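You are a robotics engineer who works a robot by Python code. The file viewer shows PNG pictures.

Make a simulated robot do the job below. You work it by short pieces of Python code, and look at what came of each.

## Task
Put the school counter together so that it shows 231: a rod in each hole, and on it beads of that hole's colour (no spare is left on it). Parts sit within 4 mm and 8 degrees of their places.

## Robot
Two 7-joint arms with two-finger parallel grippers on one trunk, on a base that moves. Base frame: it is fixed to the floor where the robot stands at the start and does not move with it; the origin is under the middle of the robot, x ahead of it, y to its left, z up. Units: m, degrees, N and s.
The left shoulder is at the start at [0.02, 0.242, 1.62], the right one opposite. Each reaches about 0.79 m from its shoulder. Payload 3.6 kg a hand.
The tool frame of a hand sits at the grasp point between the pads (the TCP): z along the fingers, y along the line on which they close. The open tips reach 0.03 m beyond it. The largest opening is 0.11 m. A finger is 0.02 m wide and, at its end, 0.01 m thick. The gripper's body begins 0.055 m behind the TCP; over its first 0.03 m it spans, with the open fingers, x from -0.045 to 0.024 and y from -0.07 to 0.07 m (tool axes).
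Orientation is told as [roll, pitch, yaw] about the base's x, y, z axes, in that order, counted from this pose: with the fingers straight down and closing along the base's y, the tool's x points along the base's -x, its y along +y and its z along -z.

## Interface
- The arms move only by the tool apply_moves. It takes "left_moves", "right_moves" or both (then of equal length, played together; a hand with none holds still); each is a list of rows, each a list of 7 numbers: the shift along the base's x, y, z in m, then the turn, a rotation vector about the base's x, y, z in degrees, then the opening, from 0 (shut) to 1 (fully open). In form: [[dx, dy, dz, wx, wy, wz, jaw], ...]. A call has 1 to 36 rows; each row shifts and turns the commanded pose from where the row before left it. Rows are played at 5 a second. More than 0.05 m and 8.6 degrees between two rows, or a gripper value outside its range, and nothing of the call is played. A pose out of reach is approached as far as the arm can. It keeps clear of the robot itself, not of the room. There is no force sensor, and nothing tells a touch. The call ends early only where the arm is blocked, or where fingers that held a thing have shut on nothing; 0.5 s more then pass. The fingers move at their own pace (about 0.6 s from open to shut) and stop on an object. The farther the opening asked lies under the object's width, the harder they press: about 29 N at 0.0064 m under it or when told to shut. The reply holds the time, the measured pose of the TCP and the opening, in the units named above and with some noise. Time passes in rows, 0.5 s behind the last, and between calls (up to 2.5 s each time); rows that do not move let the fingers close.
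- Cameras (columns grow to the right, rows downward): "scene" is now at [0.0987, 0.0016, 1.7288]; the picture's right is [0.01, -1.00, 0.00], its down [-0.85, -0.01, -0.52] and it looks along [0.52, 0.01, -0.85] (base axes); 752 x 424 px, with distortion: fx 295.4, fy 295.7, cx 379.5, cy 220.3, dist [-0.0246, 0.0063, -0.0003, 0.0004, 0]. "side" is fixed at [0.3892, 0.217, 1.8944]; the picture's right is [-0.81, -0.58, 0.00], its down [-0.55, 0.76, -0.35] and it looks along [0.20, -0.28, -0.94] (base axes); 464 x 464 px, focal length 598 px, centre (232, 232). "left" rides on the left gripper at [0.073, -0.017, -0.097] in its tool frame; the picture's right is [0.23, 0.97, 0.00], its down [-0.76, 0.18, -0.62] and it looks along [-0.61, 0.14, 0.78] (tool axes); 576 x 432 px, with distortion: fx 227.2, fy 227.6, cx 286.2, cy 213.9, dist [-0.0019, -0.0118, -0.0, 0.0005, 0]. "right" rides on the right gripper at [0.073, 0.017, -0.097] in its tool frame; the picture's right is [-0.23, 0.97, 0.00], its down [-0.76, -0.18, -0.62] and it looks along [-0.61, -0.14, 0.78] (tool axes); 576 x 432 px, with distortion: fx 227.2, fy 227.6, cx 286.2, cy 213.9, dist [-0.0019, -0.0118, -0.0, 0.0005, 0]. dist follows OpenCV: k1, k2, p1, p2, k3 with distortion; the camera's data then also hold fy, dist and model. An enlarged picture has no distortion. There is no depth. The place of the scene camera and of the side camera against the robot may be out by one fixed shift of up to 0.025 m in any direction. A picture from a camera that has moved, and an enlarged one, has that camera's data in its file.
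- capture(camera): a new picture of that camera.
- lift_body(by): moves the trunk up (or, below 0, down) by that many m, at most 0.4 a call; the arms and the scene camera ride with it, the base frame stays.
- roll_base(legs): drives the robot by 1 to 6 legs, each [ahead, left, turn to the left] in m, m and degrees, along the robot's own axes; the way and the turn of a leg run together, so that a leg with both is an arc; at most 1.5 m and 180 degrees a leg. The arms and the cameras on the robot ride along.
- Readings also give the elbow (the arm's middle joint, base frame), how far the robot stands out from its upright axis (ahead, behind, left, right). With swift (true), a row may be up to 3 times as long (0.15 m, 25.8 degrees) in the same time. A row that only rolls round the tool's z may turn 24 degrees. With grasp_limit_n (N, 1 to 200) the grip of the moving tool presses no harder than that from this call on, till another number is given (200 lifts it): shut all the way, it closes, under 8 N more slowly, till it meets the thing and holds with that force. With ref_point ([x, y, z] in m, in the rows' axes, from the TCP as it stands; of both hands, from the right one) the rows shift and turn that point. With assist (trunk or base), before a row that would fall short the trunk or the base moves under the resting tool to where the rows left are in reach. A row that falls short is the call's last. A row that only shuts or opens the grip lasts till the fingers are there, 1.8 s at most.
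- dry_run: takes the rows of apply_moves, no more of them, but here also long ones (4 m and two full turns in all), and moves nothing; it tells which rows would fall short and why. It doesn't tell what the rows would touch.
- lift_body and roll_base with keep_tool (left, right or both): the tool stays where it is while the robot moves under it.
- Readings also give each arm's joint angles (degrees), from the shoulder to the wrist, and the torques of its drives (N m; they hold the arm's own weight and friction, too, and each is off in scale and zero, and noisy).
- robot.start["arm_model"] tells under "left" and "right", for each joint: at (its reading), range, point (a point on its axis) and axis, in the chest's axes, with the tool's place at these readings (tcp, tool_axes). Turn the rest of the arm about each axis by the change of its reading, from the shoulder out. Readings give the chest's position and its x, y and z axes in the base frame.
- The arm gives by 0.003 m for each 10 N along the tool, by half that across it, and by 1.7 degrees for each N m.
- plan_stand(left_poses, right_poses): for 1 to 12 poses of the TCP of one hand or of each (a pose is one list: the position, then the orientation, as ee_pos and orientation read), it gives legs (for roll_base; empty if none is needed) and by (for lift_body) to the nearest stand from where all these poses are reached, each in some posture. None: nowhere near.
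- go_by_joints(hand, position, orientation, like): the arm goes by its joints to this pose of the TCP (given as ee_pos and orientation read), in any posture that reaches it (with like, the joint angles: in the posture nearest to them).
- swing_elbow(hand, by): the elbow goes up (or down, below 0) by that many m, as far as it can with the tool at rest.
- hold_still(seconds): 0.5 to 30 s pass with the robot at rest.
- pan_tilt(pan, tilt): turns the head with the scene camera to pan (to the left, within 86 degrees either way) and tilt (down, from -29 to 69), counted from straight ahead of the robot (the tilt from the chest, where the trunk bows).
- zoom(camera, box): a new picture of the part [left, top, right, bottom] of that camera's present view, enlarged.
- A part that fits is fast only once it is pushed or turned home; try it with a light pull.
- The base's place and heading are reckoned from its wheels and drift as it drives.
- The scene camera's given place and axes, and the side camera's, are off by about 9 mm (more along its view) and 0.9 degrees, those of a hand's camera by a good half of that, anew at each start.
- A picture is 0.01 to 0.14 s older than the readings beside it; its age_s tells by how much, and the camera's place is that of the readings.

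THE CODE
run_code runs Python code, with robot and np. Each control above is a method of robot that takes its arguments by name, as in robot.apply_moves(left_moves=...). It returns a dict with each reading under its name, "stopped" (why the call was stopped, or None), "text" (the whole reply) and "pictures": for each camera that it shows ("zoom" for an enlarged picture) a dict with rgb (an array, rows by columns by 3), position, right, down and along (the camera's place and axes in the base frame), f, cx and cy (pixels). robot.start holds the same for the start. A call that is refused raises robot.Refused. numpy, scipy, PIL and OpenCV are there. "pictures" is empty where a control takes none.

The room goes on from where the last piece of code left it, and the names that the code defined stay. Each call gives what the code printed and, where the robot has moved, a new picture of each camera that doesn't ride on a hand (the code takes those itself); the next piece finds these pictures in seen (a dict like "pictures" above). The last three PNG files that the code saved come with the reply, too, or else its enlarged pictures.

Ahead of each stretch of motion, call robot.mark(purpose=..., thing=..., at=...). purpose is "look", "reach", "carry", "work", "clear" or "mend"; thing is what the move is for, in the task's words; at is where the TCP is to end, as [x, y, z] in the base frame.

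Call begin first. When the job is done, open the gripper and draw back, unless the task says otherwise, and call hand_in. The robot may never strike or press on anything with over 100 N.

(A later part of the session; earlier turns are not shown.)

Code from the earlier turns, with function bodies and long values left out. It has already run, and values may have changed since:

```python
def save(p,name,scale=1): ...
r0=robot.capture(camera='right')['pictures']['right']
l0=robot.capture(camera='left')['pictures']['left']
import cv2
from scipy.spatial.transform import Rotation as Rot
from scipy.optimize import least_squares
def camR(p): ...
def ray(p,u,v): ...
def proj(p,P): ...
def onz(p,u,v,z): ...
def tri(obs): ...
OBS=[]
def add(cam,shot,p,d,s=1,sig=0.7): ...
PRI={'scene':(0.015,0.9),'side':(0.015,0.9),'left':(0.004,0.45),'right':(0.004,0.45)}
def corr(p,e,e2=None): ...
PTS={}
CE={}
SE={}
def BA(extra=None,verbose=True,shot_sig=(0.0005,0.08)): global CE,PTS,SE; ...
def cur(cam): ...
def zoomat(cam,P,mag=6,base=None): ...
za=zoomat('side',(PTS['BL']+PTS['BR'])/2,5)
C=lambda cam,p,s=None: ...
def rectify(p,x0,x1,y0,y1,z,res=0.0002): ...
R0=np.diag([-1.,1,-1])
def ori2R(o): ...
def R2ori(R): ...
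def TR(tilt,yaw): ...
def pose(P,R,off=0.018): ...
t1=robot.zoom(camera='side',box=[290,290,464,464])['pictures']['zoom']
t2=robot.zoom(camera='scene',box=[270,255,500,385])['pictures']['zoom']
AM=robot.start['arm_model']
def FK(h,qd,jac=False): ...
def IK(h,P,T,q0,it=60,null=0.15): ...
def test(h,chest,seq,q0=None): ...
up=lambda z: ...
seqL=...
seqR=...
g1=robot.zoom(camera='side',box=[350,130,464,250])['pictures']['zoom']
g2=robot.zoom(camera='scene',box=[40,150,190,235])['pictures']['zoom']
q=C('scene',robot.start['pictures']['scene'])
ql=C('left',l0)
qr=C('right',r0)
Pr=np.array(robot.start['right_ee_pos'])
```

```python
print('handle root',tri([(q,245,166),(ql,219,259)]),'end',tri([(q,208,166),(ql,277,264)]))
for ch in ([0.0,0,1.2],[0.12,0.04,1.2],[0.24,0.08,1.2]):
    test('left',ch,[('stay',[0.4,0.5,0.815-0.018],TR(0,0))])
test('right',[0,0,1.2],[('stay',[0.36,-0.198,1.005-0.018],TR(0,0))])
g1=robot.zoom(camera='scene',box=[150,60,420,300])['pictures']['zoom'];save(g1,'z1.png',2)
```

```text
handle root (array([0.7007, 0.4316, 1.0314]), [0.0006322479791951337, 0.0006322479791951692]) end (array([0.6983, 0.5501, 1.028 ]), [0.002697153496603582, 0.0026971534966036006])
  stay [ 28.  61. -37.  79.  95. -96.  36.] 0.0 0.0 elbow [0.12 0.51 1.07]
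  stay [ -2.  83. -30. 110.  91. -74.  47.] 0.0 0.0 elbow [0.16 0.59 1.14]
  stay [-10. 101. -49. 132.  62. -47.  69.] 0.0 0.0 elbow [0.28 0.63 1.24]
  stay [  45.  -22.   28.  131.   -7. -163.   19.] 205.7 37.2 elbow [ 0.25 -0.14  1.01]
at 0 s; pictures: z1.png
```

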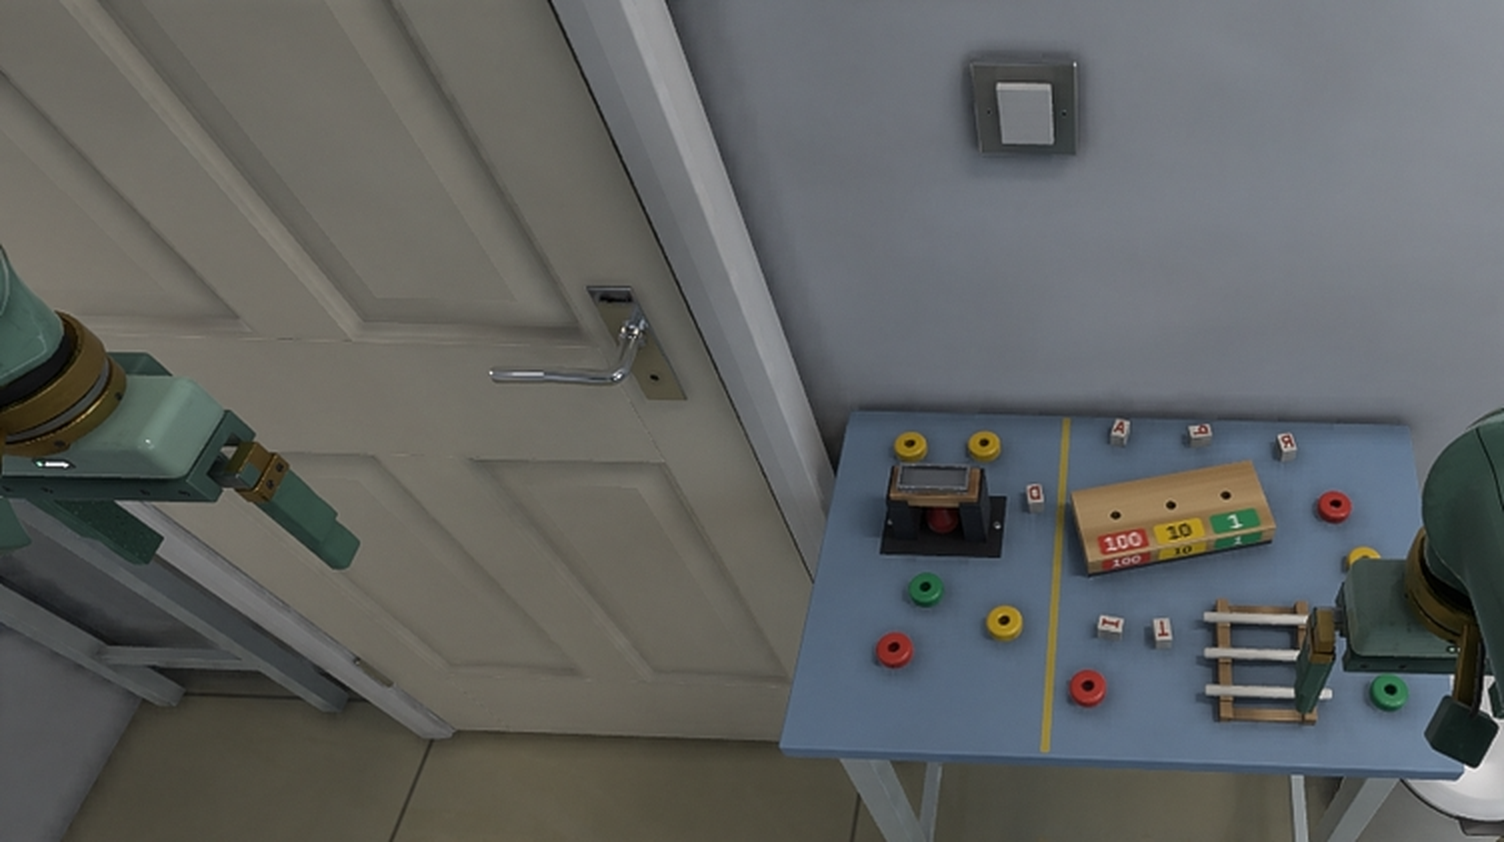

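```python
from scipy.interpolate import PchipInterpolator
def path_rows(P0,Ra,g0,wps,vmax=0.04,wmax=7.5,nmin=2,ease=True):
    """wps: list of (P,R,opening in m). smooth path through them -> rows"""
    Ps=[np.array(P0)]+[np.array(w[0],float) for w in wps]; Rs=[Ra]+[w[1] for w in wps]; gs=[g0]+[w[2] for w in wps]
    qs=[Rot.from_matrix(r).as_quat() for r in Rs]
    for i in range(1,len(qs)):
        if qs[i]@qs[i-1]<0: qs[i]=-qs[i]
    d=[max(np.linalg.norm(Ps[i+1]-Ps[i])/vmax,np.degrees(Rot.from_matrix(Rs[i+1]@Rs[i].T).magnitude())/wmax,1e-3) for i in range(len(wps))]
    if len(d)>1: d=[max(x,1.0) for x in d]
    t=np.r_[0,np.cumsum(d)]
    fP=PchipInterpolator(t,np.array(Ps));fq=PchipInterpolator(t,np.array(qs))
    n=max(nmin,int(np.ceil(t[-1])))
    while True:
        w=np.ones(n)
        if ease:
            k=np.arange(n)+0.5; w=np.minimum(1,np.minimum(k+0.25,n-k+0.25)/2.0)
        s=np.r_[0,np.cumsum(w)]/w.sum()*t[-1]; s[-1]=t[-1]
        P=fP(s);R=Rot.from_quat(fq(s)); dP=np.diff(P,axis=0); dR=np.degrees((R[1:]*R[:-1].inv()).as_rotvec())
        if np.linalg.norm(dP,axis=1).max()<=min(0.049,vmax*1.2) and np.linalg.norm(dR,axis=1).max()<=8.5: break
        n+=1
    g=np.clip(np.interp(s[1:],t,gs)/0.11,0,1)
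    return np.c_[dP,dR,g]
st=robot.start
PR0=np.array([0.31,-0.33,1.05]); RROD=TR(-45,-90)
rr=path_rows(st['right_ee_pos'],ori2R(st['right_orientation']),0.11,[(PR0,RROD,0.06)])
ll=path_rows(st['left_ee_pos'],ori2R(st['left_orientation']),0.11,[([0.27,0.48,1.19],R0,0.11)],nmin=len(rr))
print(len(rr),len(ll)); print(robot.dry_run(right_moves=rr.tolist(),left_moves=ll.tolist())['text'])
test('right',[0,0,1.62],[('a',PR0+RROD[:,2]*0.018+up(dz),RROD) for dz in (0,0.2,0.4,0.3,0.2)])
for i in range(3):
    r=robot.capture(camera='right'); print(r['text'],r['pictures']['right']['position'],r['pictures']['right']['along'])
```

```text
14 14
every row is in reach
  a [   8.   22.    6.   50.   97. -102.   88.] 0.0 0.0 elbow [ 0.09 -0.36  1.34]
  a [ -6.  59. -11.  99. 127. -87. 118.] 0.0 0.0 elbow [ 0.03 -0.51  1.45]
  a [-19.  82.  18. 116. 151. -89. 135.] 0.0 0.0 elbow [ 0.03 -0.55  1.58]
  a [ -7.  77.  -9. 111. 140. -79. 121.] 0.0 0.0 elbow [ 0.04 -0.55  1.54]
  a [ -3.  64. -18.  99. 130. -80. 114.] 0.0 0.0 elbow [ 0.04 -0.52  1.47]
taken [ 0.2877 -0.1813  1.2519] [ 0.6067 -0.1408 -0.7823]
taken [ 0.2877 -0.1813  1.2519] [ 0.6067 -0.1408 -0.7823]
taken [ 0.2877 -0.1813  1.2519] [ 0.6067 -0.1408 -0.7823]
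at 0 s; pictures: scene, side
```

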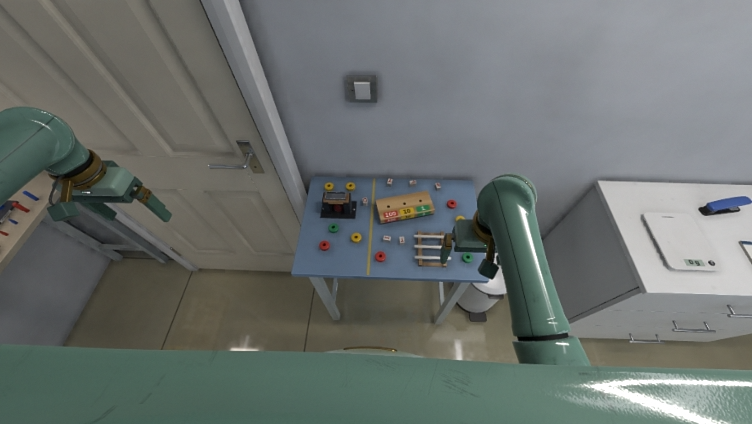

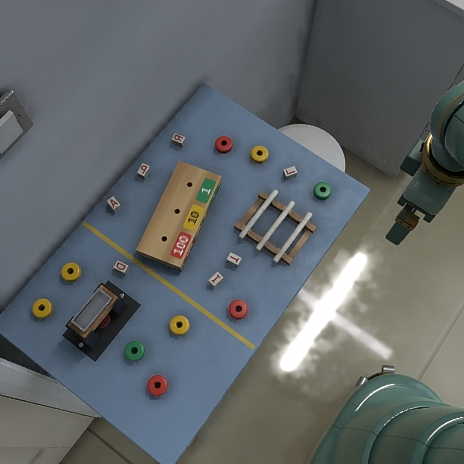

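```python
PR0=np.array([0.31,-0.33,1.08])
rr=path_rows(st['right_ee_pos'],ori2R(st['right_orientation']),0.11,[(PR0,RROD,0.05)])
ll=path_rows(st['left_ee_pos'],ori2R(st['left_orientation']),0.11,[([0.27,0.48,1.19],R0,0.11)],nmin=len(rr))
robot.mark(purpose='reach',thing='rod',at=[0.545,-0.19,0.837])
r=robot.apply_moves(right_moves=rr.tolist(),left_moves=ll.tolist()); print(r['text'],list(r['pictures']))
if not r['stopped']:
    r=robot.lift_body(by=-0.27,keep_tool='right'); print(r['text'])
if not r['stopped'] and r['right_ee_pos'][2]>1.0:
    r=robot.roll_base(legs=[[0.24,0.09,0]]); print(r['text'])
```

```text
time: 3.5
left_ee_pos: [0.2706, 0.4785, 1.1909]
left_orientation: [0.0, 0.0, 0.1]
left_grip_width: 0.11
left_joint angles: [-15.8, 71.9, -14.4, 103.2, 85.6, -77.6, 40.6]
left_joint torques: [8.55, 13.61, 4.9, 1.93, -0.08, -0.02, 0.01]
left_elbow: [0.0186, 0.536, 1.5108]
right_ee_pos: [0.3114, -0.3314, 1.0801]
right_orientation: [0.0, 44.9, -90.4]
right_grip_width: 0.049
right_joint angles: [15.2, 2.7, 49.2, 61.1, 71.5, -135.1, 95.0]
right_joint torques: [6.34, 3.84, -0.5, 7.36, 0.29, 0.21, -0.23]
right_elbow: [0.1177, -0.2775, 1.325]
left joints allow a turn about the tool's z of: [210.0, -130.0]
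right joints allow a turn about the tool's z of: [140.0, -270.0]
trunk travel left (down, up): [-0.733, 0.03]
robot x, y, heading: [-0.0008, 0.0011, -0.1]
stands out: [0.367, 0.287, 0.605, 0.513]
chest position: [0.0005, -0.0001, 1.6189]
chest axes: [[1.0, 0.0, -0.0005], [0.0, 1.0, -0.0001], [0.0005, 0.0001, 1.0]]
head pan, tilt: [0.8, 58.5] []
time: 8.0
left_ee_pos: [0.271, 0.4781, 0.9222]
left_orientation: [0.0, 0.0, 0.1]
left_grip_width: 0.11
left_joint angles: [-6.6, 81.7, -31.1, 105.4, 85.3, -64.2, 41.7]
left_joint torques: [8.72, 14.34, 4.62, 1.21, -0.22, -0.05, -0.03]
left_elbow: [0.0507, 0.5471, 1.2855]
right_ee_pos: [0.3107, -0.3323, 1.0801]
right_orientation: [0.0, 44.9, -90.3]
right_grip_width: 0.049
right_joint angles: [-1.2, 35.8, 21.9, 113.1, 146.5, -144.8, 166.2]
right_joint torques: [4.99, 7.07, 3.95, 5.91, 0.49, 0.56, -0.21]
right_elbow: [0.0473, -0.4342, 1.1038]
trunk travel left (down, up): [-0.463, 0.3]
robot x, y, heading: [-0.0008, 0.0011, -0.1]
stands out: [0.367, 0.287, 0.613, 0.526]
chest position: [0.0149, -0.0009, 1.3498]
chest axes: [[0.9992, 0.0, -0.0412], [0.0, 1.0, 0.0], [0.0412, 0.0, 0.9992]]
head pan, tilt: [0.8, 58.5]
time: 11.2
left_ee_pos: [0.5089, 0.5686, 0.9197]
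left_orientation: [0.0, 0.1, 0.0]
left_grip_width: 0.11
left_joint angles: [-6.6, 81.6, -31.1, 105.3, 85.3, -64.3, 41.7]
left_joint torques: [7.83, 15.14, 4.58, 1.36, -0.04, 0.0, 0.0]
left_elbow: [0.2893, 0.637, 1.2851]
right_ee_pos: [0.5496, -0.2426, 1.0792]
right_orientation: [0.0, 44.9, -90.4]
right_grip_width: 0.049
right_joint angles: [-1.2, 35.6, 21.9, 113.1, 146.4, -144.9, 166.1]
right_joint torques: [4.8, 7.29, 3.9, 6.32, 0.57, 0.6, -0.14]
right_elbow: [0.2855, -0.34, 1.1032]
trunk travel left (down, up): [-0.464, 0.299]
robot x, y, heading: [0.2366, 0.0862, 0.2]
stands out: [0.367, 0.319, 0.613, 0.526]
chest position: [0.2531, 0.0897, 1.3498]
chest axes: [[0.9991, -0.0004, -0.0416], [0.0004, 1.0, -0.0003], [0.0416, 0.0003, 0.9991]]
head pan, tilt: [0.8, 58.5]
at 11 s; pictures: scene, side
```

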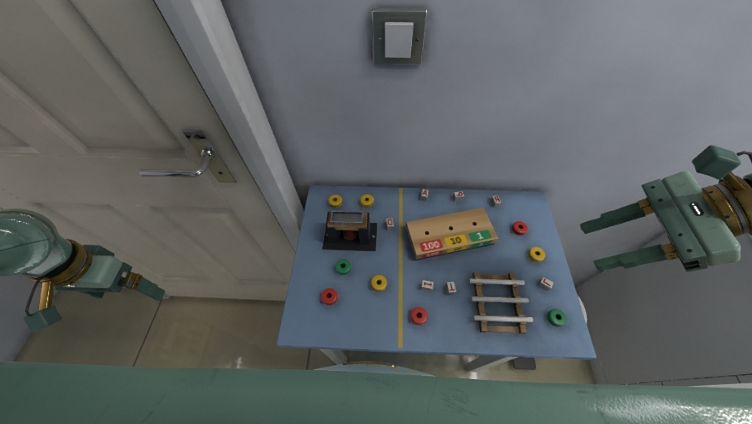

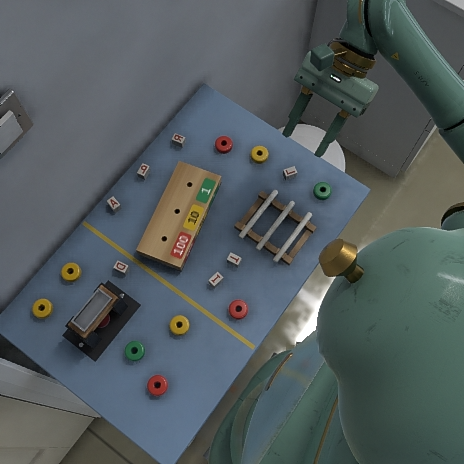

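```python
from scipy import ndimage as ndi
def samp(p,uv,img=None):
    im=p['rgb'].astype('f4') if img is None else img
    sh=uv.shape[:-1]; u=uv.reshape(-1,2)-0.5
    if im.ndim==2: return ndi.map_coordinates(im,[u[:,1],u[:,0]],order=1,mode='nearest').reshape(sh)
    return np.stack([ndi.map_coordinates(im[...,k],[u[:,1],u[:,0]],order=1,mode='nearest') for k in range(3)],-1).reshape(sh+(3,))
def find_hole(q,P,rad=0.0054,search=0.007):
    im,xs,ys=rectify(q,P[0]-0.02,P[0]+0.02,P[1]-0.02,P[1]+0.02,P[2],0.00025); im=im[:160,:160].copy()
    g=im.astype('f4').max(2); k=np.hypot(*np.mgrid[-36:37,-36:37])*0.00025
    ker=((k>rad+0.0005)&(k<0.0088))/((k>rad+0.0005)&(k<0.0088)).sum()-(k<rad-0.0003)/(k<rad-0.0003).sum()
    s=cv2.filter2D(g,-1,ker); s[np.hypot(*np.mgrid[-80:80,-80:80])*0.00025>search]=-1e9
    i,j=np.unravel_index(s.argmax(),s.shape); c=np.array([xs[i],ys[j]])
    G=ndi.gaussian_filter(q['rgb'].astype('f4').max(2),0.7); th=np.linspace(0,2*np.pi,72,endpoint=False); D=np.c_[np.cos(th),np.sin(th)]
    for it in range(2):
        rs=np.linspace(rad-0.0016,rad+0.0016,65); X=c+D[:,None]*rs[None,:,None]
        v=samp(q,proj(q,np.c_[X.reshape(-1,2),np.full(72*65,P[2])]).reshape(72,65,2),G)
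        dv=ndi.gaussian_filter1d(v,3,axis=1,order=1); E=c+D*rs[dv.argmax(1)][:,None]
        f=least_squares(lambda x:(np.linalg.norm(E-x[:2],axis=1)-x[2])*1e3,np.r_[c,rad],loss='soft_l1',f_scale=0.1,x_scale=1e-3); c=f.x[:2]
    cv2.circle(im,(int((ys[0]-c[1])/0.00025*16),int((xs[0]-c[0])/0.00025*16)),int(f.x[2]/0.00025*16),(0,255,255),1,cv2.LINE_AA,4)
    return np.r_[c,P[2]],f.x[2],np.median(abs(f.fun)),s.max(),im
def mosaic(ims,name,cols=6):
    if not ims: return
    while len(ims)%cols and len(ims)>cols: ims=ims+[np.zeros_like(ims[0])]
    save(np.vstack([np.hstack(ims[i:i+cols]) for i in range(0,len(ims),cols)]),name)
FEATS=['H1','H2','H3','R1','R2','R3','Y1','Y2','Y3','Y4','G1','G2']
def survey(cam,shot,names=None,search=0.008):
    global OBS
    base=cur(cam); qb=C(cam,base,shot); ims=[]; H,W=base['rgb'].shape[:2]; txt=[]
    for n in names or FEATS:
        P=PTS[n]; loc=(P-qb['position'])@camR(qb)
        if loc[2]<0.02 or abs(loc[0]/loc[2])>1.4 or abs(loc[1]/loc[2])>1.1: continue
        u,v=proj(qb,P)[0]
        if not(8<u<W-8 and 8<v<H-8): continue
        mag=float(np.clip(H/(0.06/loc[2]*base['f']),1.5,6))
        z=zoomat(cam,P,mag,base); qz=C(cam,z,shot)
        Pn,rad,res,sc,im=find_hole(qz,P,0.0054 if n[0]=='H' else 0.0057,search)
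        ok=res<(0.12 if n[0]=='H' else 0.2) and sc>30 and 0.005<rad<0.0066
        cv2.putText(im,n+(' ok' if ok else ' NO'),(3,14),0,0.5,(255,255,255),1); ims.append(im)
        txt.append(f"{n}{'' if ok else '(x)'} d={np.round((Pn-P)[:2]*1000,1)} r={rad*1000:.2f}")
        if ok:
            OBS=[o for o in OBS if not(o[1]==shot and o[3]==n)]
            add(cam,shot,z,{n:proj(qz,Pn)[0]},1,np.hypot(0.3,(0.00008 if n[0]=='H' else 0.00025)*z['f']/loc[2]))
    print(shot,'; '.join(txt)); return base,ims
b1,i1=survey('side','d0'); b2,i2=survey('scene','s1',search=0.011); b3,i3=survey('right','r1',search=0.011)
mosaic(i1+i2+i3,'z2.png',8); save(b3,'z1.png',2)
qs=C('side',b1); print(onz(qs,250,380,0.8),onz(qs,250,380,0.6),onz(qs,250,380,1.0))
```

```text
d0 H1 d=[-0.1  0.2] r=5.43; H2 d=[-0.1  0.2] r=5.41; H3 d=[-0.1  0. ] r=5.44; R1(x) d=[-0.  -0.2] r=6.10; R2 d=[-0.1  0.4] r=5.57; R3(x) d=[-0.4 -0.1] r=5.97; Y1 d=[0.  0.5] r=5.59; Y2 d=[-0.5  0.4] r=5.59; Y3 d=[-0.7  0.5] r=5.58; Y4 d=[0.3 0.2] r=5.57; G1 d=[0.  0.4] r=5.63; G2 d=[-0.7 -0.4] r=6.31
s1 H1 d=[-1.2 -2.2] r=5.42; H2 d=[-1.2 -2.3] r=5.41; H3 d=[-1.4 -2.4] r=5.41; R1 d=[-1.3 -1.9] r=5.65; R2 d=[-1.5 -1.5] r=5.59; R3 d=[-1.6 -2. ] r=5.60; Y1 d=[-1.4 -1.6] r=5.58; Y2 d=[-1.7 -1.6] r=5.63; Y3 d=[-1.8 -1.8] r=5.60; Y4 d=[-1.3 -2.1] r=5.58; G1 d=[-1.4 -1.8] r=5.83; G2(x) d=[-2.3 -2.6] r=6.11
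r1 H1 d=[ 0.8 -3.8] r=5.43; H2 d=[ 0.7 -4.2] r=5.44; H3 d=[ 0.5 -4.7] r=5.42; R1 d=[ 0.1 -3.9] r=5.65; R3 d=[ 0.  -5.4] r=5.94; Y1 d=[ 0.2 -3.3] r=5.61; Y4(x) d=[ 7.3 -0.3] r=5.67; G2 d=[-0.6 -3.8] r=5.42
[0.4183 0.093  0.8   ] [0.4245 0.0706 0.6   ] [0.4121 0.1154 1.    ]
at 11 s; pictures: z2.png, z1.png
```

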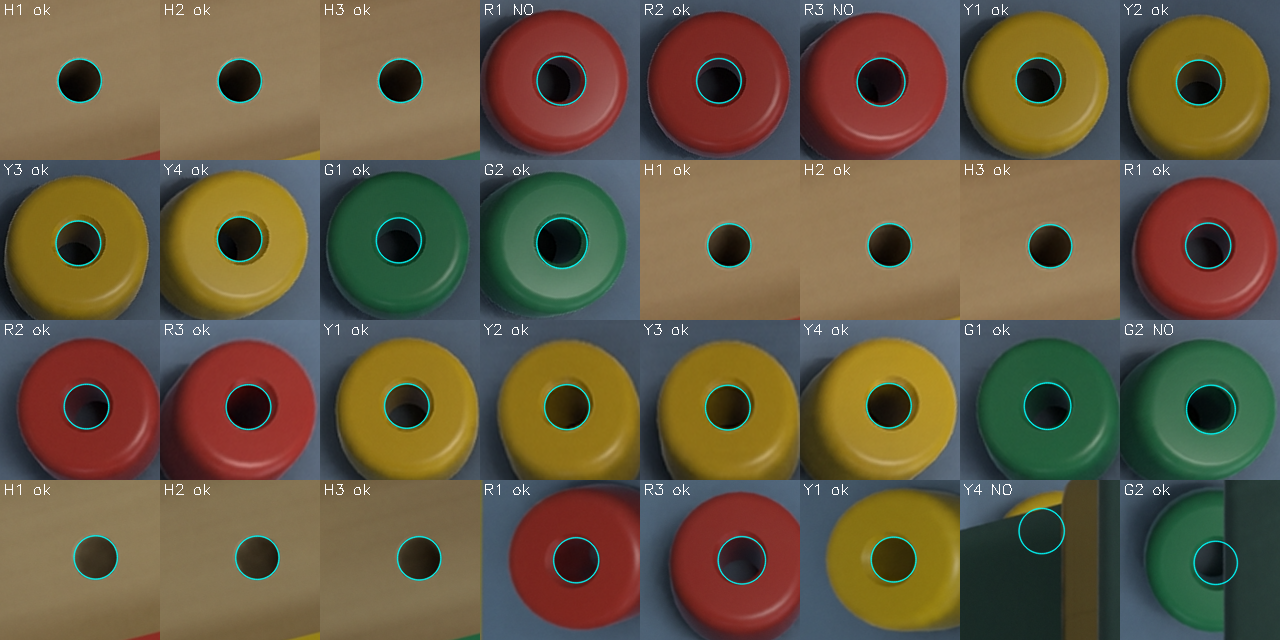

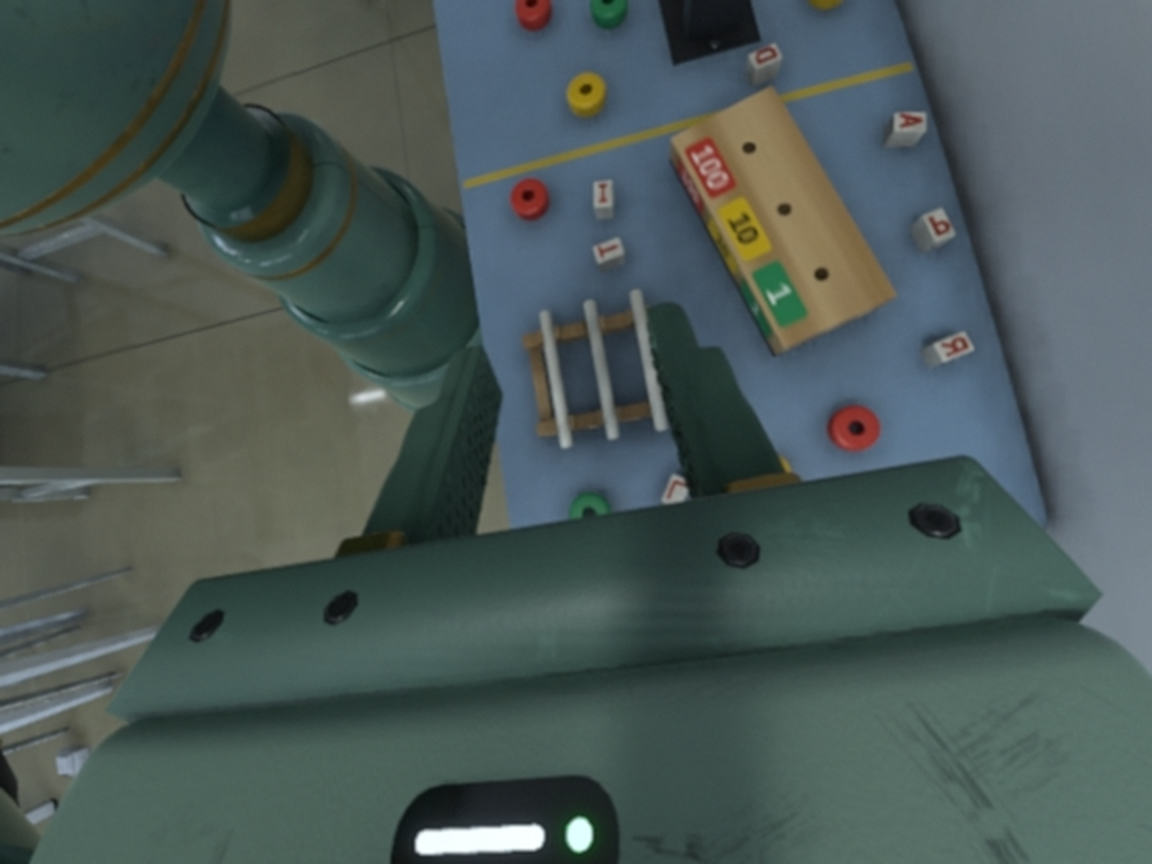

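```python
OBS=[o for o in OBS if not(o[1]=='r1' and o[3]=='G2')]
OD=np.zeros(3); OLD={'s0','r0','l0'}
def odo(p,d):
    Rz=Rot.from_rotvec([0,0,d[2]]).as_matrix(); q=dict(p)
    q['position']=Rz@p['position']+[d[0],d[1],0]
    for k in('right','down','along'): q[k]=Rz@p[k]
    return q
def BA(extra=None,show=('H1','H2','H3','AL','AR','BL','BR','CL','CR','R1','R3','Y1','Y3','Y4','G1','G2','tapeN'),shot_sig=(0.0004,0.05)):
    global PTS,CE,SE,OD
    names=sorted({o[3] for o in OBS}); cams=list(PRI); shots=sorted({o[1] for o in OBS}); x0=[]
    for n in names:
        if n in PTS: x0+=list(PTS[n])
        else: x0+=list(tri([(C(o[0],o[2],o[1]),o[4],o[5]) for o in OBS if o[3]==n])[0])
    for c in cams: x0+=list(CE.get(c,np.zeros(6)))
    for s in shots: x0+=list(SE.get(s,np.zeros(6)))
    x0+=list(OD); N=3*len(names); groups={}
    for o in OBS:
        R=camR(o[2]); d=ray(o[2],o[4],o[5])[1]@R
        groups.setdefault((o[0],o[1]),[]).append((o,d[:2]/d[2],o[6]/o[2]['f']))
    G={k:(g[0][0][2],[o[0][3] for o in g],np.array([o[1] for o in g]),np.array([[o[2]] for o in g])) for k,g in groups.items()}
    def un(x):
        return ({n:x[3*i:3*i+3] for i,n in enumerate(names)},{c:x[N+6*i:N+6*i+6] for i,c in enumerate(cams)},{s:x[N+24+6*i:N+30+6*i] for i,s in enumerate(shots)})
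    def f(x,rep=False):
        P,Cc,S=un(x); r=[]
        for k,(p,ns,xy,sg) in G.items():
            q=corr(p,Cc[k[0]],S[k[1]])
            if k[1] in OLD: q=odo(q,x[-3:])
            L=(np.array([P[n] for n in ns])-q['position'])@np.stack([q['right'],q['down'],q['along']],1)
            e=(L[:,:2]/L[:,2:]-xy)/sg; r+=list(e.ravel())
            if rep:
                for n,ee in zip(ns,e):
                    if np.linalg.norm(ee)>3: print('  res',k,n,ee)
        for c in cams: r+=list(Cc[c][:3]/PRI[c][0])+list(Cc[c][3:]/np.radians(PRI[c][1]))
        for s in shots: r+=list(S[s][:3]/shot_sig[0])+list(S[s][3:]/np.radians(shot_sig[1]))
        r+=list(x[-3:]/[0.004,0.004,0.005])
        for grp in (['R1','R2','R3','Y1','Y2','Y3','Y4','G1','G2'],['H1','H2','H3','bBL','bBR','bFL','bFR'],['AL','AR','BL','BR','CL','CR'],['tapeN','tFL']):
            zs=np.array([P[n][2] for n in grp if n in P]); r+=list((zs-zs.mean())/0.0002)
        if extra: r+=list(extra(P,Cc,S))
        return np.array(r)
    s=least_squares(f,np.array(x0),loss='soft_l1',f_scale=2,x_scale=0.001,max_nfev=30)
    Pn,CE,SE=un(s.x); PTS.update(Pn); OD=s.x[-3:]
    sd=un(np.sqrt(np.diag(np.linalg.pinv(s.jac.T@s.jac))))
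    print('cost',round(s.cost,1),len(s.fun),'odo',OD); f(s.x,True)
    for n in show: print(n,PTS[n],np.round(sd[0][n]*1000,2))
    for c in ('scene','right'): print(c,CE[c][:3]*1000,np.degrees(CE[c][3:]),'sd',np.round(sd[1][c][:3]*1000,2),np.round(np.degrees(sd[1][c][3:]),2))
BA()
r=robot.lift_body(by=-0.12); print(r['text'])
b2,i2=survey('scene','s2'); b3,i3=survey('right','r2')
mosaic(i2+i3,'z2.png',8); save(b3,'z1.png',2)
```

```text
cost 25.2 281 odo [-0.003  -0.0013 -0.001 ]
H1 [ 0.693  -0.0234  0.8381] [1.55 1.55 2.98]
H2 [ 0.7074 -0.0814  0.8382] [1.59 1.51 2.99]
H3 [ 0.7218 -0.1395  0.8382] [1.66 1.49 2.99]
AL [ 0.5824 -0.1136  0.8237] [1.73 1.58 3.27]
AR [ 0.5817 -0.2326  0.8237] [1.93 1.7  3.27]
BL [ 0.5424 -0.1131  0.8237] [1.7  1.59 3.27]
BR [ 0.542  -0.2323  0.8237] [1.9  1.7  3.27]
CL [ 0.5025 -0.1128  0.8237] [1.69 1.61 3.27]
CR [ 0.5019 -0.2323  0.8237] [1.86 1.65 3.27]
R1 [ 0.5058 -0.0004  0.8191] [1.47 1.6  3.03]
R3 [ 0.7277 -0.2593  0.8191] [1.89 1.52 3.03]
Y1 [0.5752 0.0861 0.8191] [1.5  1.69 3.03]
Y3 [0.8004 0.1256 0.8192] [1.92 1.95 3.03]
Y4 [ 0.6563 -0.283   0.8191] [1.85 1.52 3.04]
G1 [0.6118 0.1694 0.8192] [1.64 1.88 3.03]
G2 [ 0.5099 -0.291   0.8192] [1.82 1.57 3.04]
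tapeN [0.4434 0.0387 0.8028] [1.53 1.73 3.12]
scene [17.3657 15.4846  5.4871] [ 0.4825 -0.9133 -0.7045] sd [2.5  2.69 3.18] [0.17 0.16 0.2 ]
right [-1.9829  1.8365 -0.2361] [-0.5092  0.0694  0.4963] sd [1.86 1.72 2.65] [0.12 0.17 0.2 ]
time: 13.2
left_ee_pos: [0.5076, 0.5694, 0.8011]
left_orientation: [0.0, 0.1, 0.0]
left_grip_width: 0.11
left_joint angles: [-1.8, 87.7, -38.8, 109.0, 82.9, -55.4, 43.0]
left_joint torques: [8.01, 14.55, 4.27, 1.0, -0.04, -0.05, -0.02]
left_elbow: [0.3177, 0.6444, 1.1918]
right_ee_pos: [0.5489, -0.2436, 0.9613]
right_orientation: [0.1, 44.9, -90.3]
right_grip_width: 0.049
right_joint angles: [-31.9, 75.5, 20.7, 117.5, 138.9, -79.0, 120.7]
right_joint torques: [4.32, 7.46, 5.98, 3.24, 0.49, 0.42, -0.22]
right_elbow: [0.2774, -0.4567, 1.157]
trunk travel left (down, up): [-0.344, 0.419]
robot x, y, heading: [0.2365, 0.0861, 0.2]
stands out: [0.366, 0.319, 0.614, 0.616]
chest position: [0.2781, 0.0891, 1.2305]
chest axes: [[0.9938, -0.0003, -0.1108], [0.0003, 1.0, -0.0001], [0.1108, 0.0, 0.9938]]
head pan, tilt: [0.8, 58.5]
s2 H1 d=[-0.1  0.5] r=5.43; H2 d=[-0.1  0.6] r=5.41; H3 d=[-0.1  0.5] r=5.43; R1(x) d=[ 0.2 -0.2] r=6.10; R2 d=[-0.   0.4] r=5.60; R3 d=[0.1 0.8] r=5.58; Y1 d=[0.2 0.5] r=5.60; Y2 d=[-0.3  0.4] r=5.61; Y3 d=[-0.3  0.6] r=5.60; Y4 d=[0.1 0.5] r=5.59; G1 d=[0.  0.3] r=5.82; G2 d=[0.4 0.8] r=5.66
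r2 H2 d=[-1.   0.4] r=5.37; H3 d=[-0.9  0.6] r=5.38; R1 d=[-0.6  0.7] r=5.58; R3 d=[-0.8  1.2] r=5.64; Y4(x) d=[-0.7  1.5] r=5.22; G2(x) d=[-6.6  3.3] r=5.46
at 13 s; pictures: scene, side, z2.png, z1.png
```

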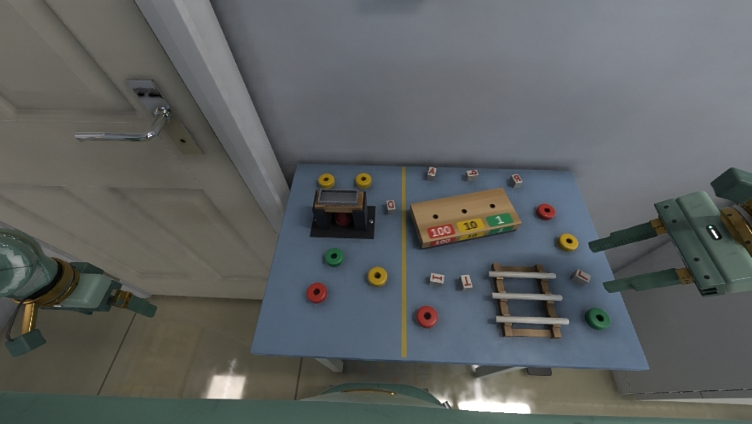

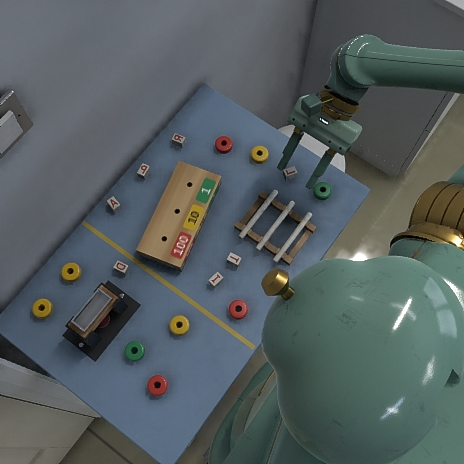

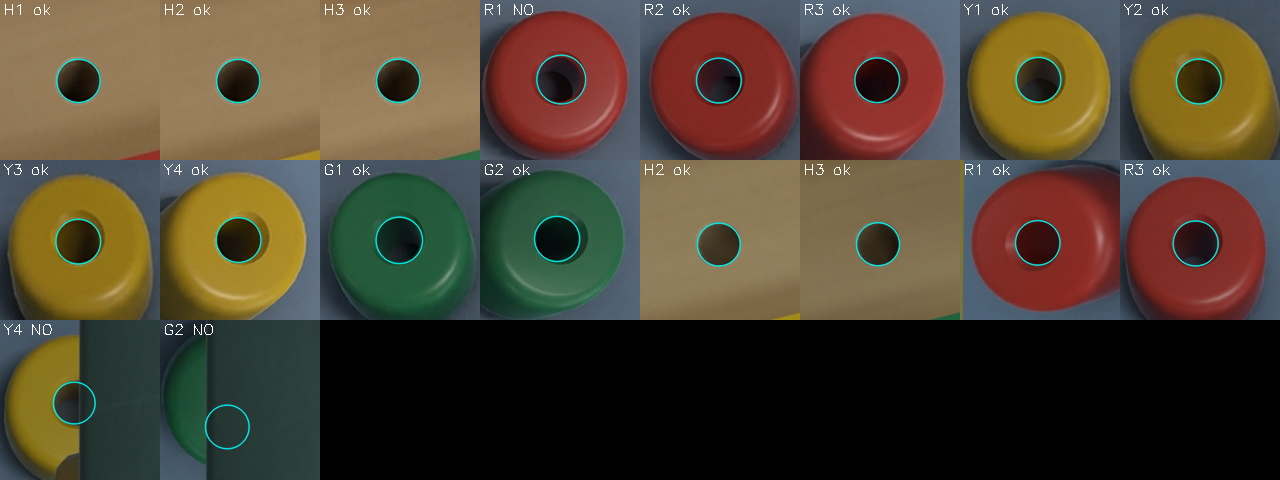

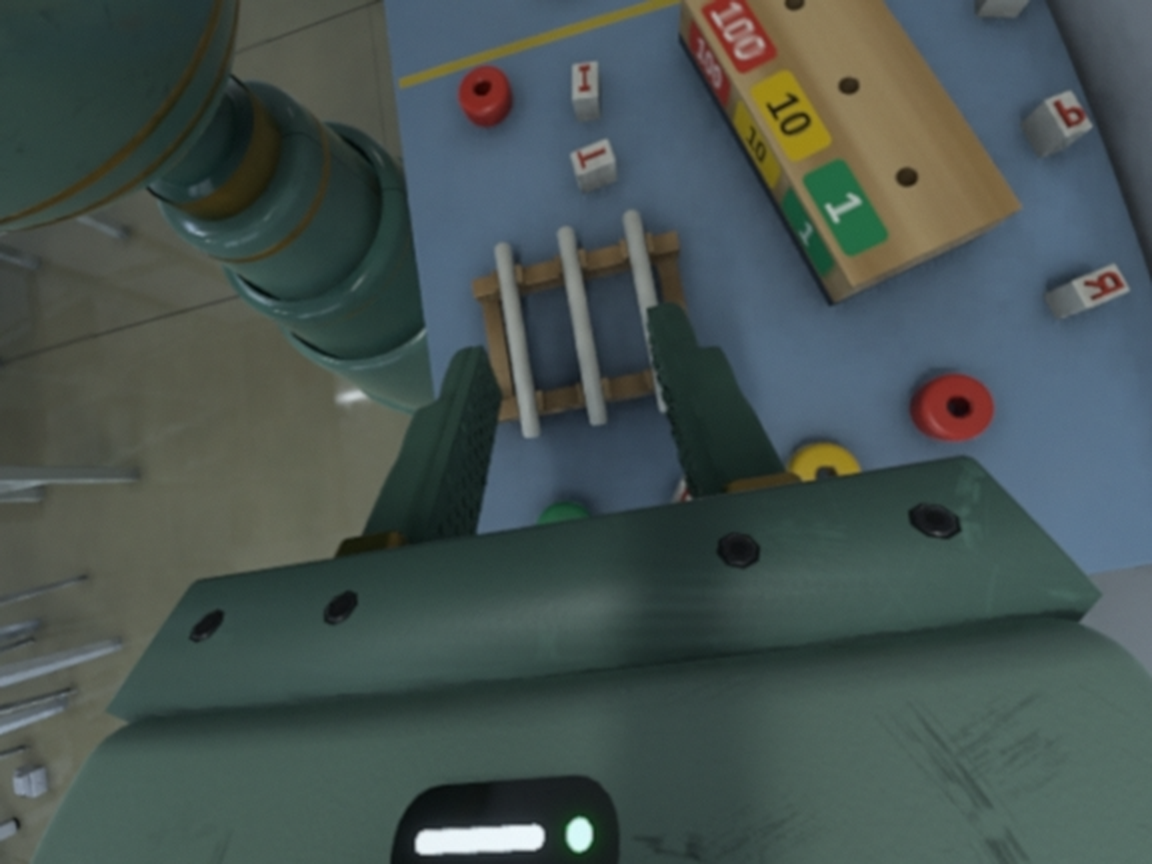

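```python
LOG={'r0':(st,r0),'r2':(r,b3)}
def toolpose(r): return np.array(r['right_ee_pos']),ori2R(r['right_orientation'])
def fkpose(r):
    P,T=FK('right',r['right_joint angles']); A=np.array(r['chest axes']).T
    return np.array(r['chest position'])+A@P,A@T
for k,(rd,pc) in LOG.items():
    P,T=toolpose(rd); print(k,(pc['position']-P)@T,Rot.from_matrix(T.T@camR(pc)).as_euler('xyz',degrees=True),fkpose(rd)[0]-P,R2ori(fkpose(rd)[1]))
P,T=toolpose(r)
f1=zoomat('right',P+T@[0,0,0.02],3); f2=zoomat('scene',P+T@[0,0,-0.03],3.3); f3=zoomat('side',P+T@[0,0,-0.03],4.5)
save(f1,'z1.png',2);save(f2,'z2.png',2);save(f3,'z3.png',2)
```

```text
r0 [ 0.0725  0.0169 -0.0969] [-38.5229   0.0212 103.19  ] [ 0.0009 -0.0005  0.0005] [0.0179 0.0235 0.0202]
r2 [ 0.0735  0.0169 -0.0963] [-38.5699  -0.2632 103.1428] [-0.0006  0.0002 -0.    ] [  0.0083  44.965  -90.2034]
at 13 s; pictures: z1.png, z2.png, z3.png
```

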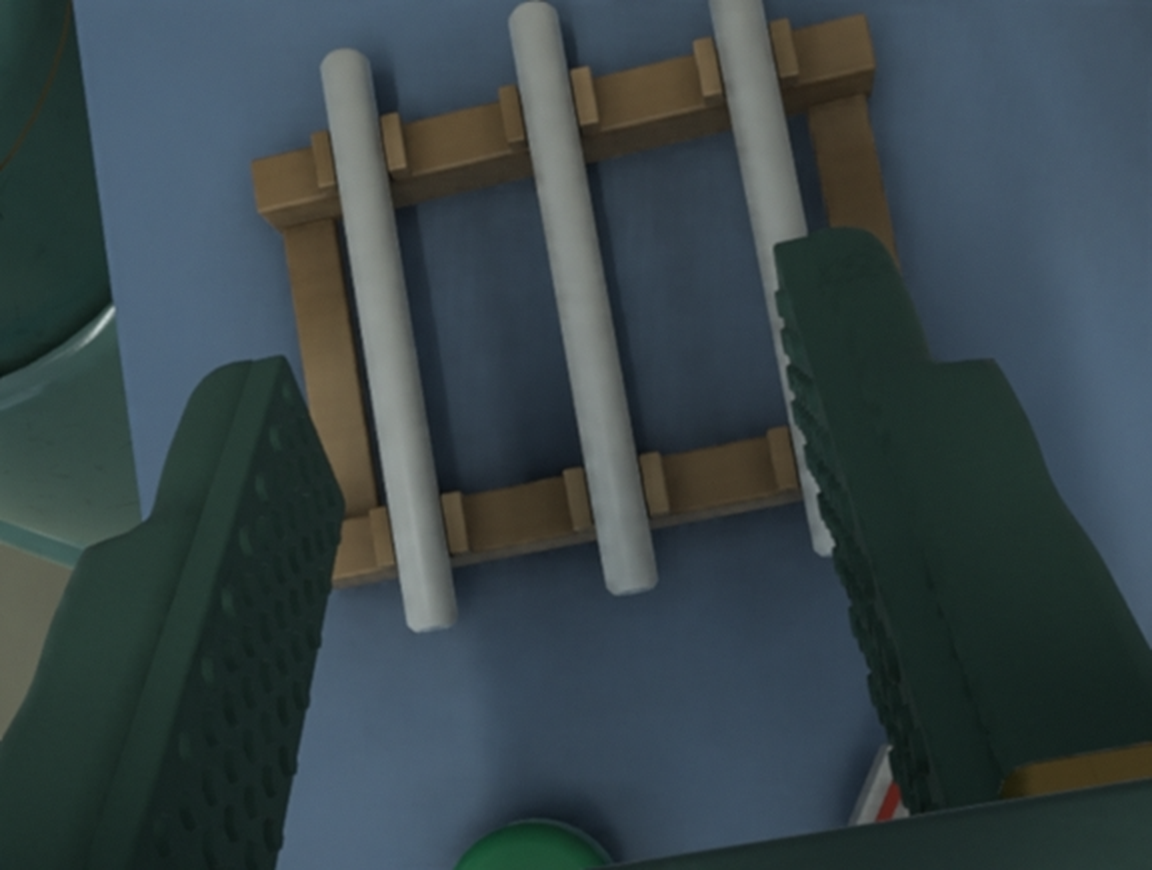

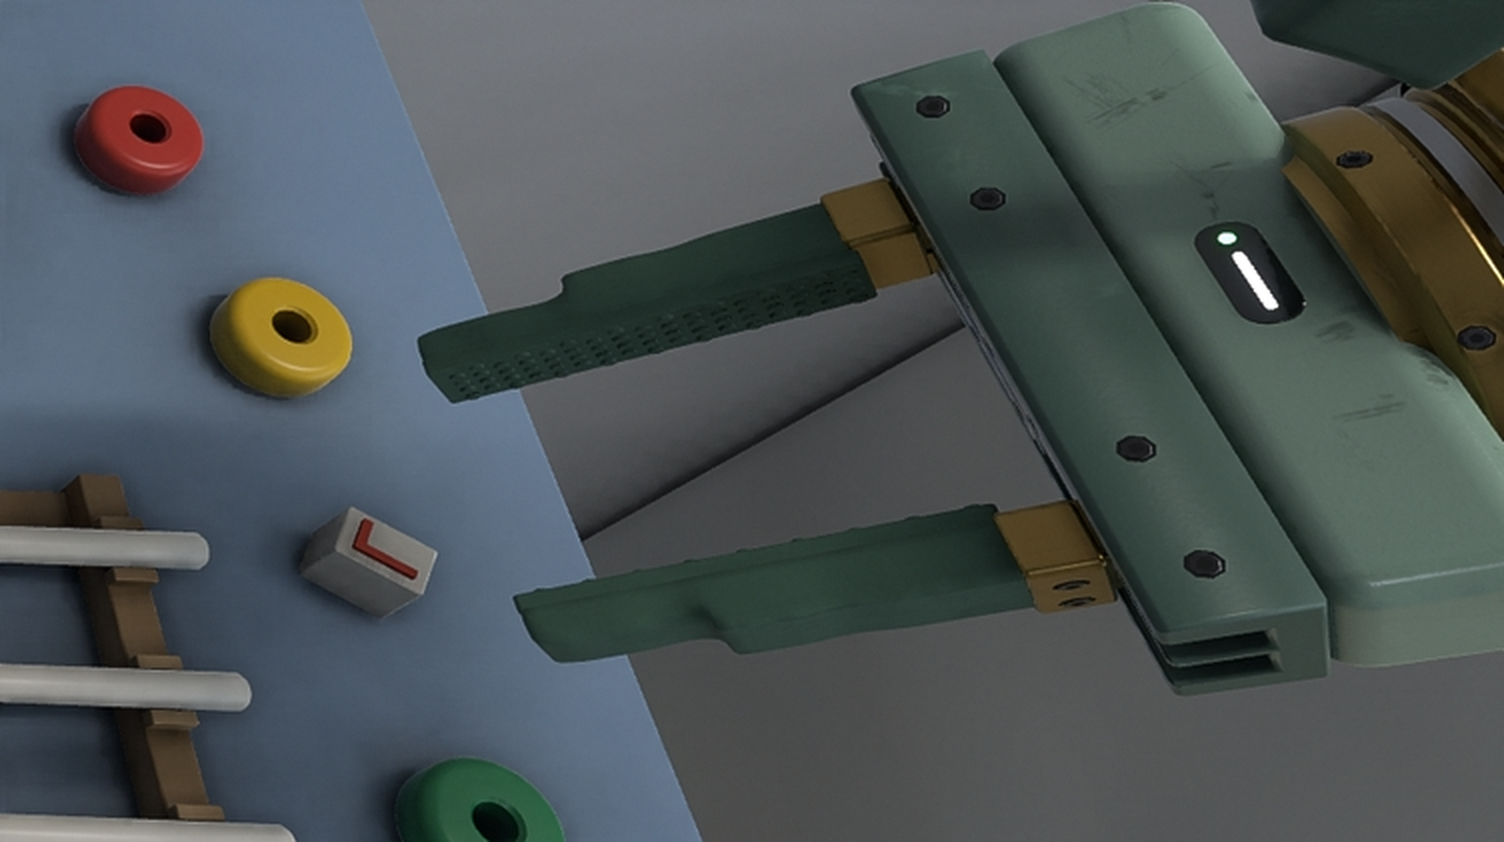

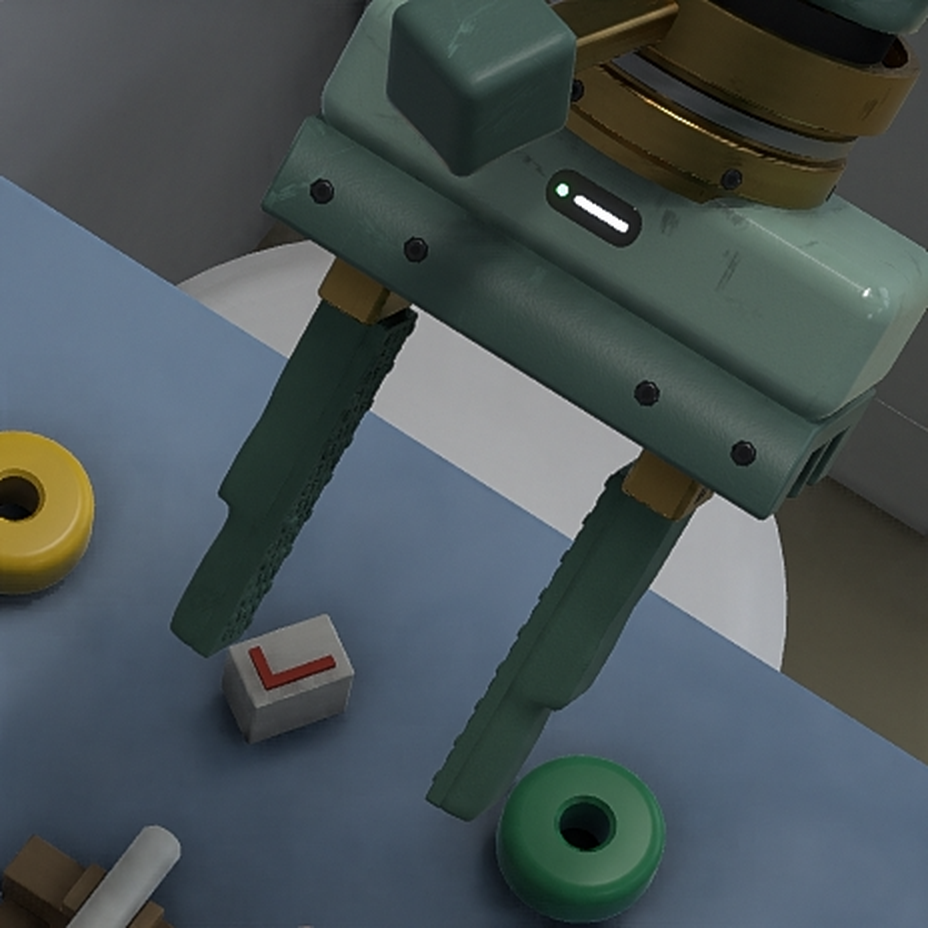

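```python
MP=np.array([0.073,0.017,-0.097]); MR=Rot.from_euler('xyz',[-38.54,0,103.1],degrees=True).as_matrix()
def tool_from(pic,se=None):
    q=corr(pic,np.zeros(6) if se is None else se); T=np.stack([q['right'],q['down'],q['along']],1)@MR.T
    return q['position']-T@MP,T
add('right','r2',b3,dict(S1=(935,520),S2=(739,550),S3=(341,607),S4=(207,626)),2,0.7)
add('right','r2',f1,dict(Fpp=(774,245),Fpm=(285,356),Fmm=(345,503)),2,1.5)
add('right','r2',f1,dict(CL=(345,66),CR=(432,624),BL=(533,17),BR=(631,588)),2,2)
add('scene','s2',f2,dict(S1=(933,106),S2=(988,199),S3=(1136.5,449),S4=(1205,564)),2,0.7)
add('scene','s2',f2,dict(Fpp=(425,371),Fmp=(452,403),Fpm=(513,598)),2,1.5)
add('side','d0',f3,dict(S1=(322,190),S2=(416,249),S3=(647,393),S4=(743,453)),2,0.7)
add('side','d0',f3,dict(Fpp=(208,657),Fpm=(426,798)),2,1.5)
def extra(P,Cc,S):
    o,T=tool_from(LOG['r2'][1],S['r2']); L={n:(P[n]-o)@T for n in('S1','S2','S3','S4','Fpp','Fpm','Fmm','Fmp')}; r=[]
    s=np.array([L[n] for n in('S1','S2','S3','S4')])
    r+=list((s[:,0]-s[:,0].mean())/1e-4)+list((s[:,2]-s[:,2].mean())/1e-4)+[(s[0,1]+s[3,1])/1e-4,(s[1,1]+s[2,1])/1e-4]
    r+=list((L['Fpp']-L['Fpm']*[1,-1,1])/2e-4)+list((L['Fpp']-L['Fmp']*[-1,1,1])/2e-4)+list((L['Fpm']-L['Fmm']*[-1,1,1])/2e-4)+[(L['Fpp'][2]-0.03)/7e-4]
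    for k,(rd,pc) in LOG.items():
        if k in S:
            o,T=tool_from(pc,S[k]); Pm,Tm=toolpose(rd); E=T@Tm.T
            r+=list((o-Pm)/5e-4)+list(np.array([E[2,1],E[0,2],E[1,0]])/np.radians(0.12))
    return r
for n,v in dict(Fpp=[.01,.025,.03],Fpm=[.01,-.025,.03],Fmm=[-.01,-.025,.03],Fmp=[-.01,.025,.03]).items(): PTS[n]=P+T@v
BA(extra)
o,T=tool_from(LOG['r2'][1],SE['r2']); print(o,R2ori(T))
for n in('S1','S2','Fpp','Fpm','Fmm'): print(n,(PTS[n]-o)@T)
for k in SE: print(k,SE[k][:3]*1000,np.degrees(SE[k][3:]))
print('rail top',tri([(C('right',f1,'r2'),251/2,162/2),(C('side',za,'d0'),604/2,848/2)]),tri([(C('right',f1,'r2'),864/2,15/2),(C('side',za,'d0'),53/2,467/2)]),tri([(C('scene',f2,'s2'),120/2,476/2),(C('side',za,'d0'),327/2,117/2)]))
print('L block',tri([(C('scene',f2,'s2'),437/2,552/2),(C('side',f3,'d0'),354/2,671/2)]))
```

```text
cost 38.3 403 odo [-0.0036 -0.0018 -0.001 ]
H1 [ 0.6953 -0.0218  0.8336] [0.57 0.68 0.82]
H2 [ 0.7097 -0.08    0.8336] [0.55 0.63 0.81]
H3 [ 0.7241 -0.1382  0.8336] [0.58 0.6  0.81]
AL [ 0.5845 -0.1121  0.8187] [0.91 0.89 1.06]
AR [ 0.5836 -0.2315  0.8187] [1.03 1.05 1.06]
BL [ 0.5444 -0.112   0.8187] [0.67 0.8  1.05]
BR [ 0.5434 -0.2309  0.8187] [0.71 0.81 1.06]
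CL [ 0.5043 -0.1118  0.8187] [0.67 0.82 1.05]
CR [ 0.5034 -0.2308  0.8187] [0.67 0.8  1.05]
R1 [0.5076 0.0015 0.8147] [0.51 0.7  0.86]
R3 [ 0.7299 -0.2582  0.8146] [0.73 0.62 0.87]
Y1 [0.5772 0.0882 0.8147] [0.62 0.79 0.87]
Y3 [0.8031 0.1277 0.8147] [0.91 0.99 0.88]
Y4 [ 0.6582 -0.2818  0.8147] [0.64 0.65 0.88]
G1 [0.6139 0.1716 0.8147] [0.77 0.94 0.87]
G2 [ 0.5116 -0.2897  0.8147] [0.51 0.69 0.87]
tapeN [0.445  0.0407 0.7984] [0.68 0.84 1.05]
scene [16.1147 16.0293  8.3422] [ 0.509  -0.9574 -0.6528] sd [1.16 1.16 1.25] [0.08 0.09 0.11]
right [0.3772 1.4026 3.1106] [-0.4468  0.0511  0.5324] sd [0.18 0.52 0.72] [0.08 0.08 0.1 ]
[ 0.5486 -0.2432  0.9614] [ -0.1313  44.9137 -90.3326]
S1 [ 0.0235  0.0459 -0.0642]
S2 [ 0.0234  0.0252 -0.0642]
Fpp [0.0096 0.0255 0.03  ]
Fpm [ 0.0095 -0.0255  0.03  ]
Fmm [-0.0095 -0.0255  0.03  ]
d0 [ 0.0095 -0.0002  0.0038] [-0.0011  0.0004 -0.0007]
l0 [ 0.0247 -0.0122  0.0369] [-0.0016 -0.0005  0.0071]
r0 [-0.0533 -0.0995 -0.1642] [-0.0059 -0.003  -0.0051]
r1 [ 0.0308 -0.2251  0.21  ] [ 0.0065 -0.0095 -0.0194]
r2 [ 0.2133  0.3621 -0.2406] [-0.004   0.057   0.0204]
s0 [-0.0721 -0.0013 -0.0795] [-0.0031 -0.027  -0.0118]
s1 [0.0196 0.0083 0.0189] [0.0048 0.0092 0.004 ]
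s2 [0.0625 0.003  0.0662] [-0.0002  0.0145  0.0058]
rail top (array([ 0.4797, -0.125 ,  0.8129]), [0.0002919354244027193, 0.0002919354244027215]) (array([ 0.6089, -0.1263,  0.8125]), [3.256477788575693e-05, 3.256477788590419e-05]) (array([ 0.6076, -0.2171,  0.8148]), [0.00031435739280463536, 0.00031435739280459264])
L block (array([ 0.5665, -0.2681,  0.8607]), [0.0020416799854230663, 0.002041679985423128])
at 13 s; pictures: none, as the robot has not moved
```

```python
for z in (0.80,0.804,0.808): print('crossbar edge',z,onz(C('right',f1,'r2'),295/2,300/2,z)[0],onz(C('side',za,'d0'),731/2,668/2,z)[0],onz(C('right',f1,'r2'),878/2,160/2,z)[0],onz(C('side',za,'d0'),201/2,308/2,z)[0])
LAST=r; GRIP=0.05; NS=[2]
def est():
    pc=cur('right'); P1,T1=toolpose(LAST); P2,T2=tool_from(pc); P3,T3=fkpose(LAST)
    return (P1+P2)/2,Rot.from_matrix([T1,T2,T3]).mean().as_matrix()
def play(rows,**kw):
    global LAST
    rows=np.array(rows)
    for i in range(0,len(rows),36):
        LAST=robot.apply_moves(right_moves=rows[i:i+36].tolist(),**kw)
        if LAST['stopped']: print('STOPPED',LAST['stopped']); break
    P,T=est()
    print('t',LAST['time'],'n',len(rows),'tcp',P,np.round(R2ori(T),2),'w',LAST['right_grip_width'],'q',LAST['right_joint angles'],'tau',LAST['right_joint torques'])
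    return not LAST['stopped']
def go(wps,dry=False,post=(),pre=(),kw={},**k):
    global GRIP
    P,T=est(); g0=pre[-1] if len(pre) else GRIP
    rows=path_rows(P,T,g0,wps,**k)
    rows=np.array([[0]*6+[g/0.11] for g in pre]+rows.tolist()+[[0]*6+[g/0.11] for g in post])
    if dry: print(len(rows),robot.dry_run(right_moves=rows[:36].tolist())['text']); return rows
    GRIP=rows[-1,6]*0.11
    return play(rows,**kw)
def rodgrasp(n):
    L,Rr=PTS[n+'L'],PTS[n+'R']; d=(L-Rr)/np.linalg.norm(L-Rr); G=(L+Rr)/2-d*0.010
    T=TR(-45,np.degrees(np.arctan2(d[1],d[0]))-180); return G-T[:,2]*0.022,T
Pg,Tg=rodgrasp('B'); print(Pg,R2ori(Tg))
robot.mark(purpose='reach',thing='rod',at=Pg.tolist())
go([(Pg+[0,-0.008,0.035],Tg,0.024),(Pg,Tg,0.024)],vmax=0.03)
b3=cur('right'); LOG['r3']=(LAST,b3); save(b3,'z1.png',2)
f2=zoomat('scene',Pg,4); save(f2,'z2.png',2)
```

```text
crossbar edge 0.8 0.48027479423309855 0.4815842031440078 0.6075950263265757 0.6075912910925019
crossbar edge 0.804 0.4814974185928444 0.48120504882720316 0.6069877813165012 0.6067494524756771
crossbar edge 0.808 0.48272004295259024 0.4808258945103986 0.6063805363064267 0.6059076138588523
[ 0.5437 -0.197   0.8343] [  0.      45.     -90.4909]
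t 14.8 n 6 tcp [ 0.5444 -0.1963  0.8341] [ -0.41  45.2  -90.85] w 0.0249 q [-6.5, 62.6, -17.6, 108.1, 120.1, -69.6, 114.2] tau [4.34, 7.85, 5.19, 5.08, 0.49, 0.32, -0.21]
at 15 s; pictures: scene, side, z1.png, z2.png
```

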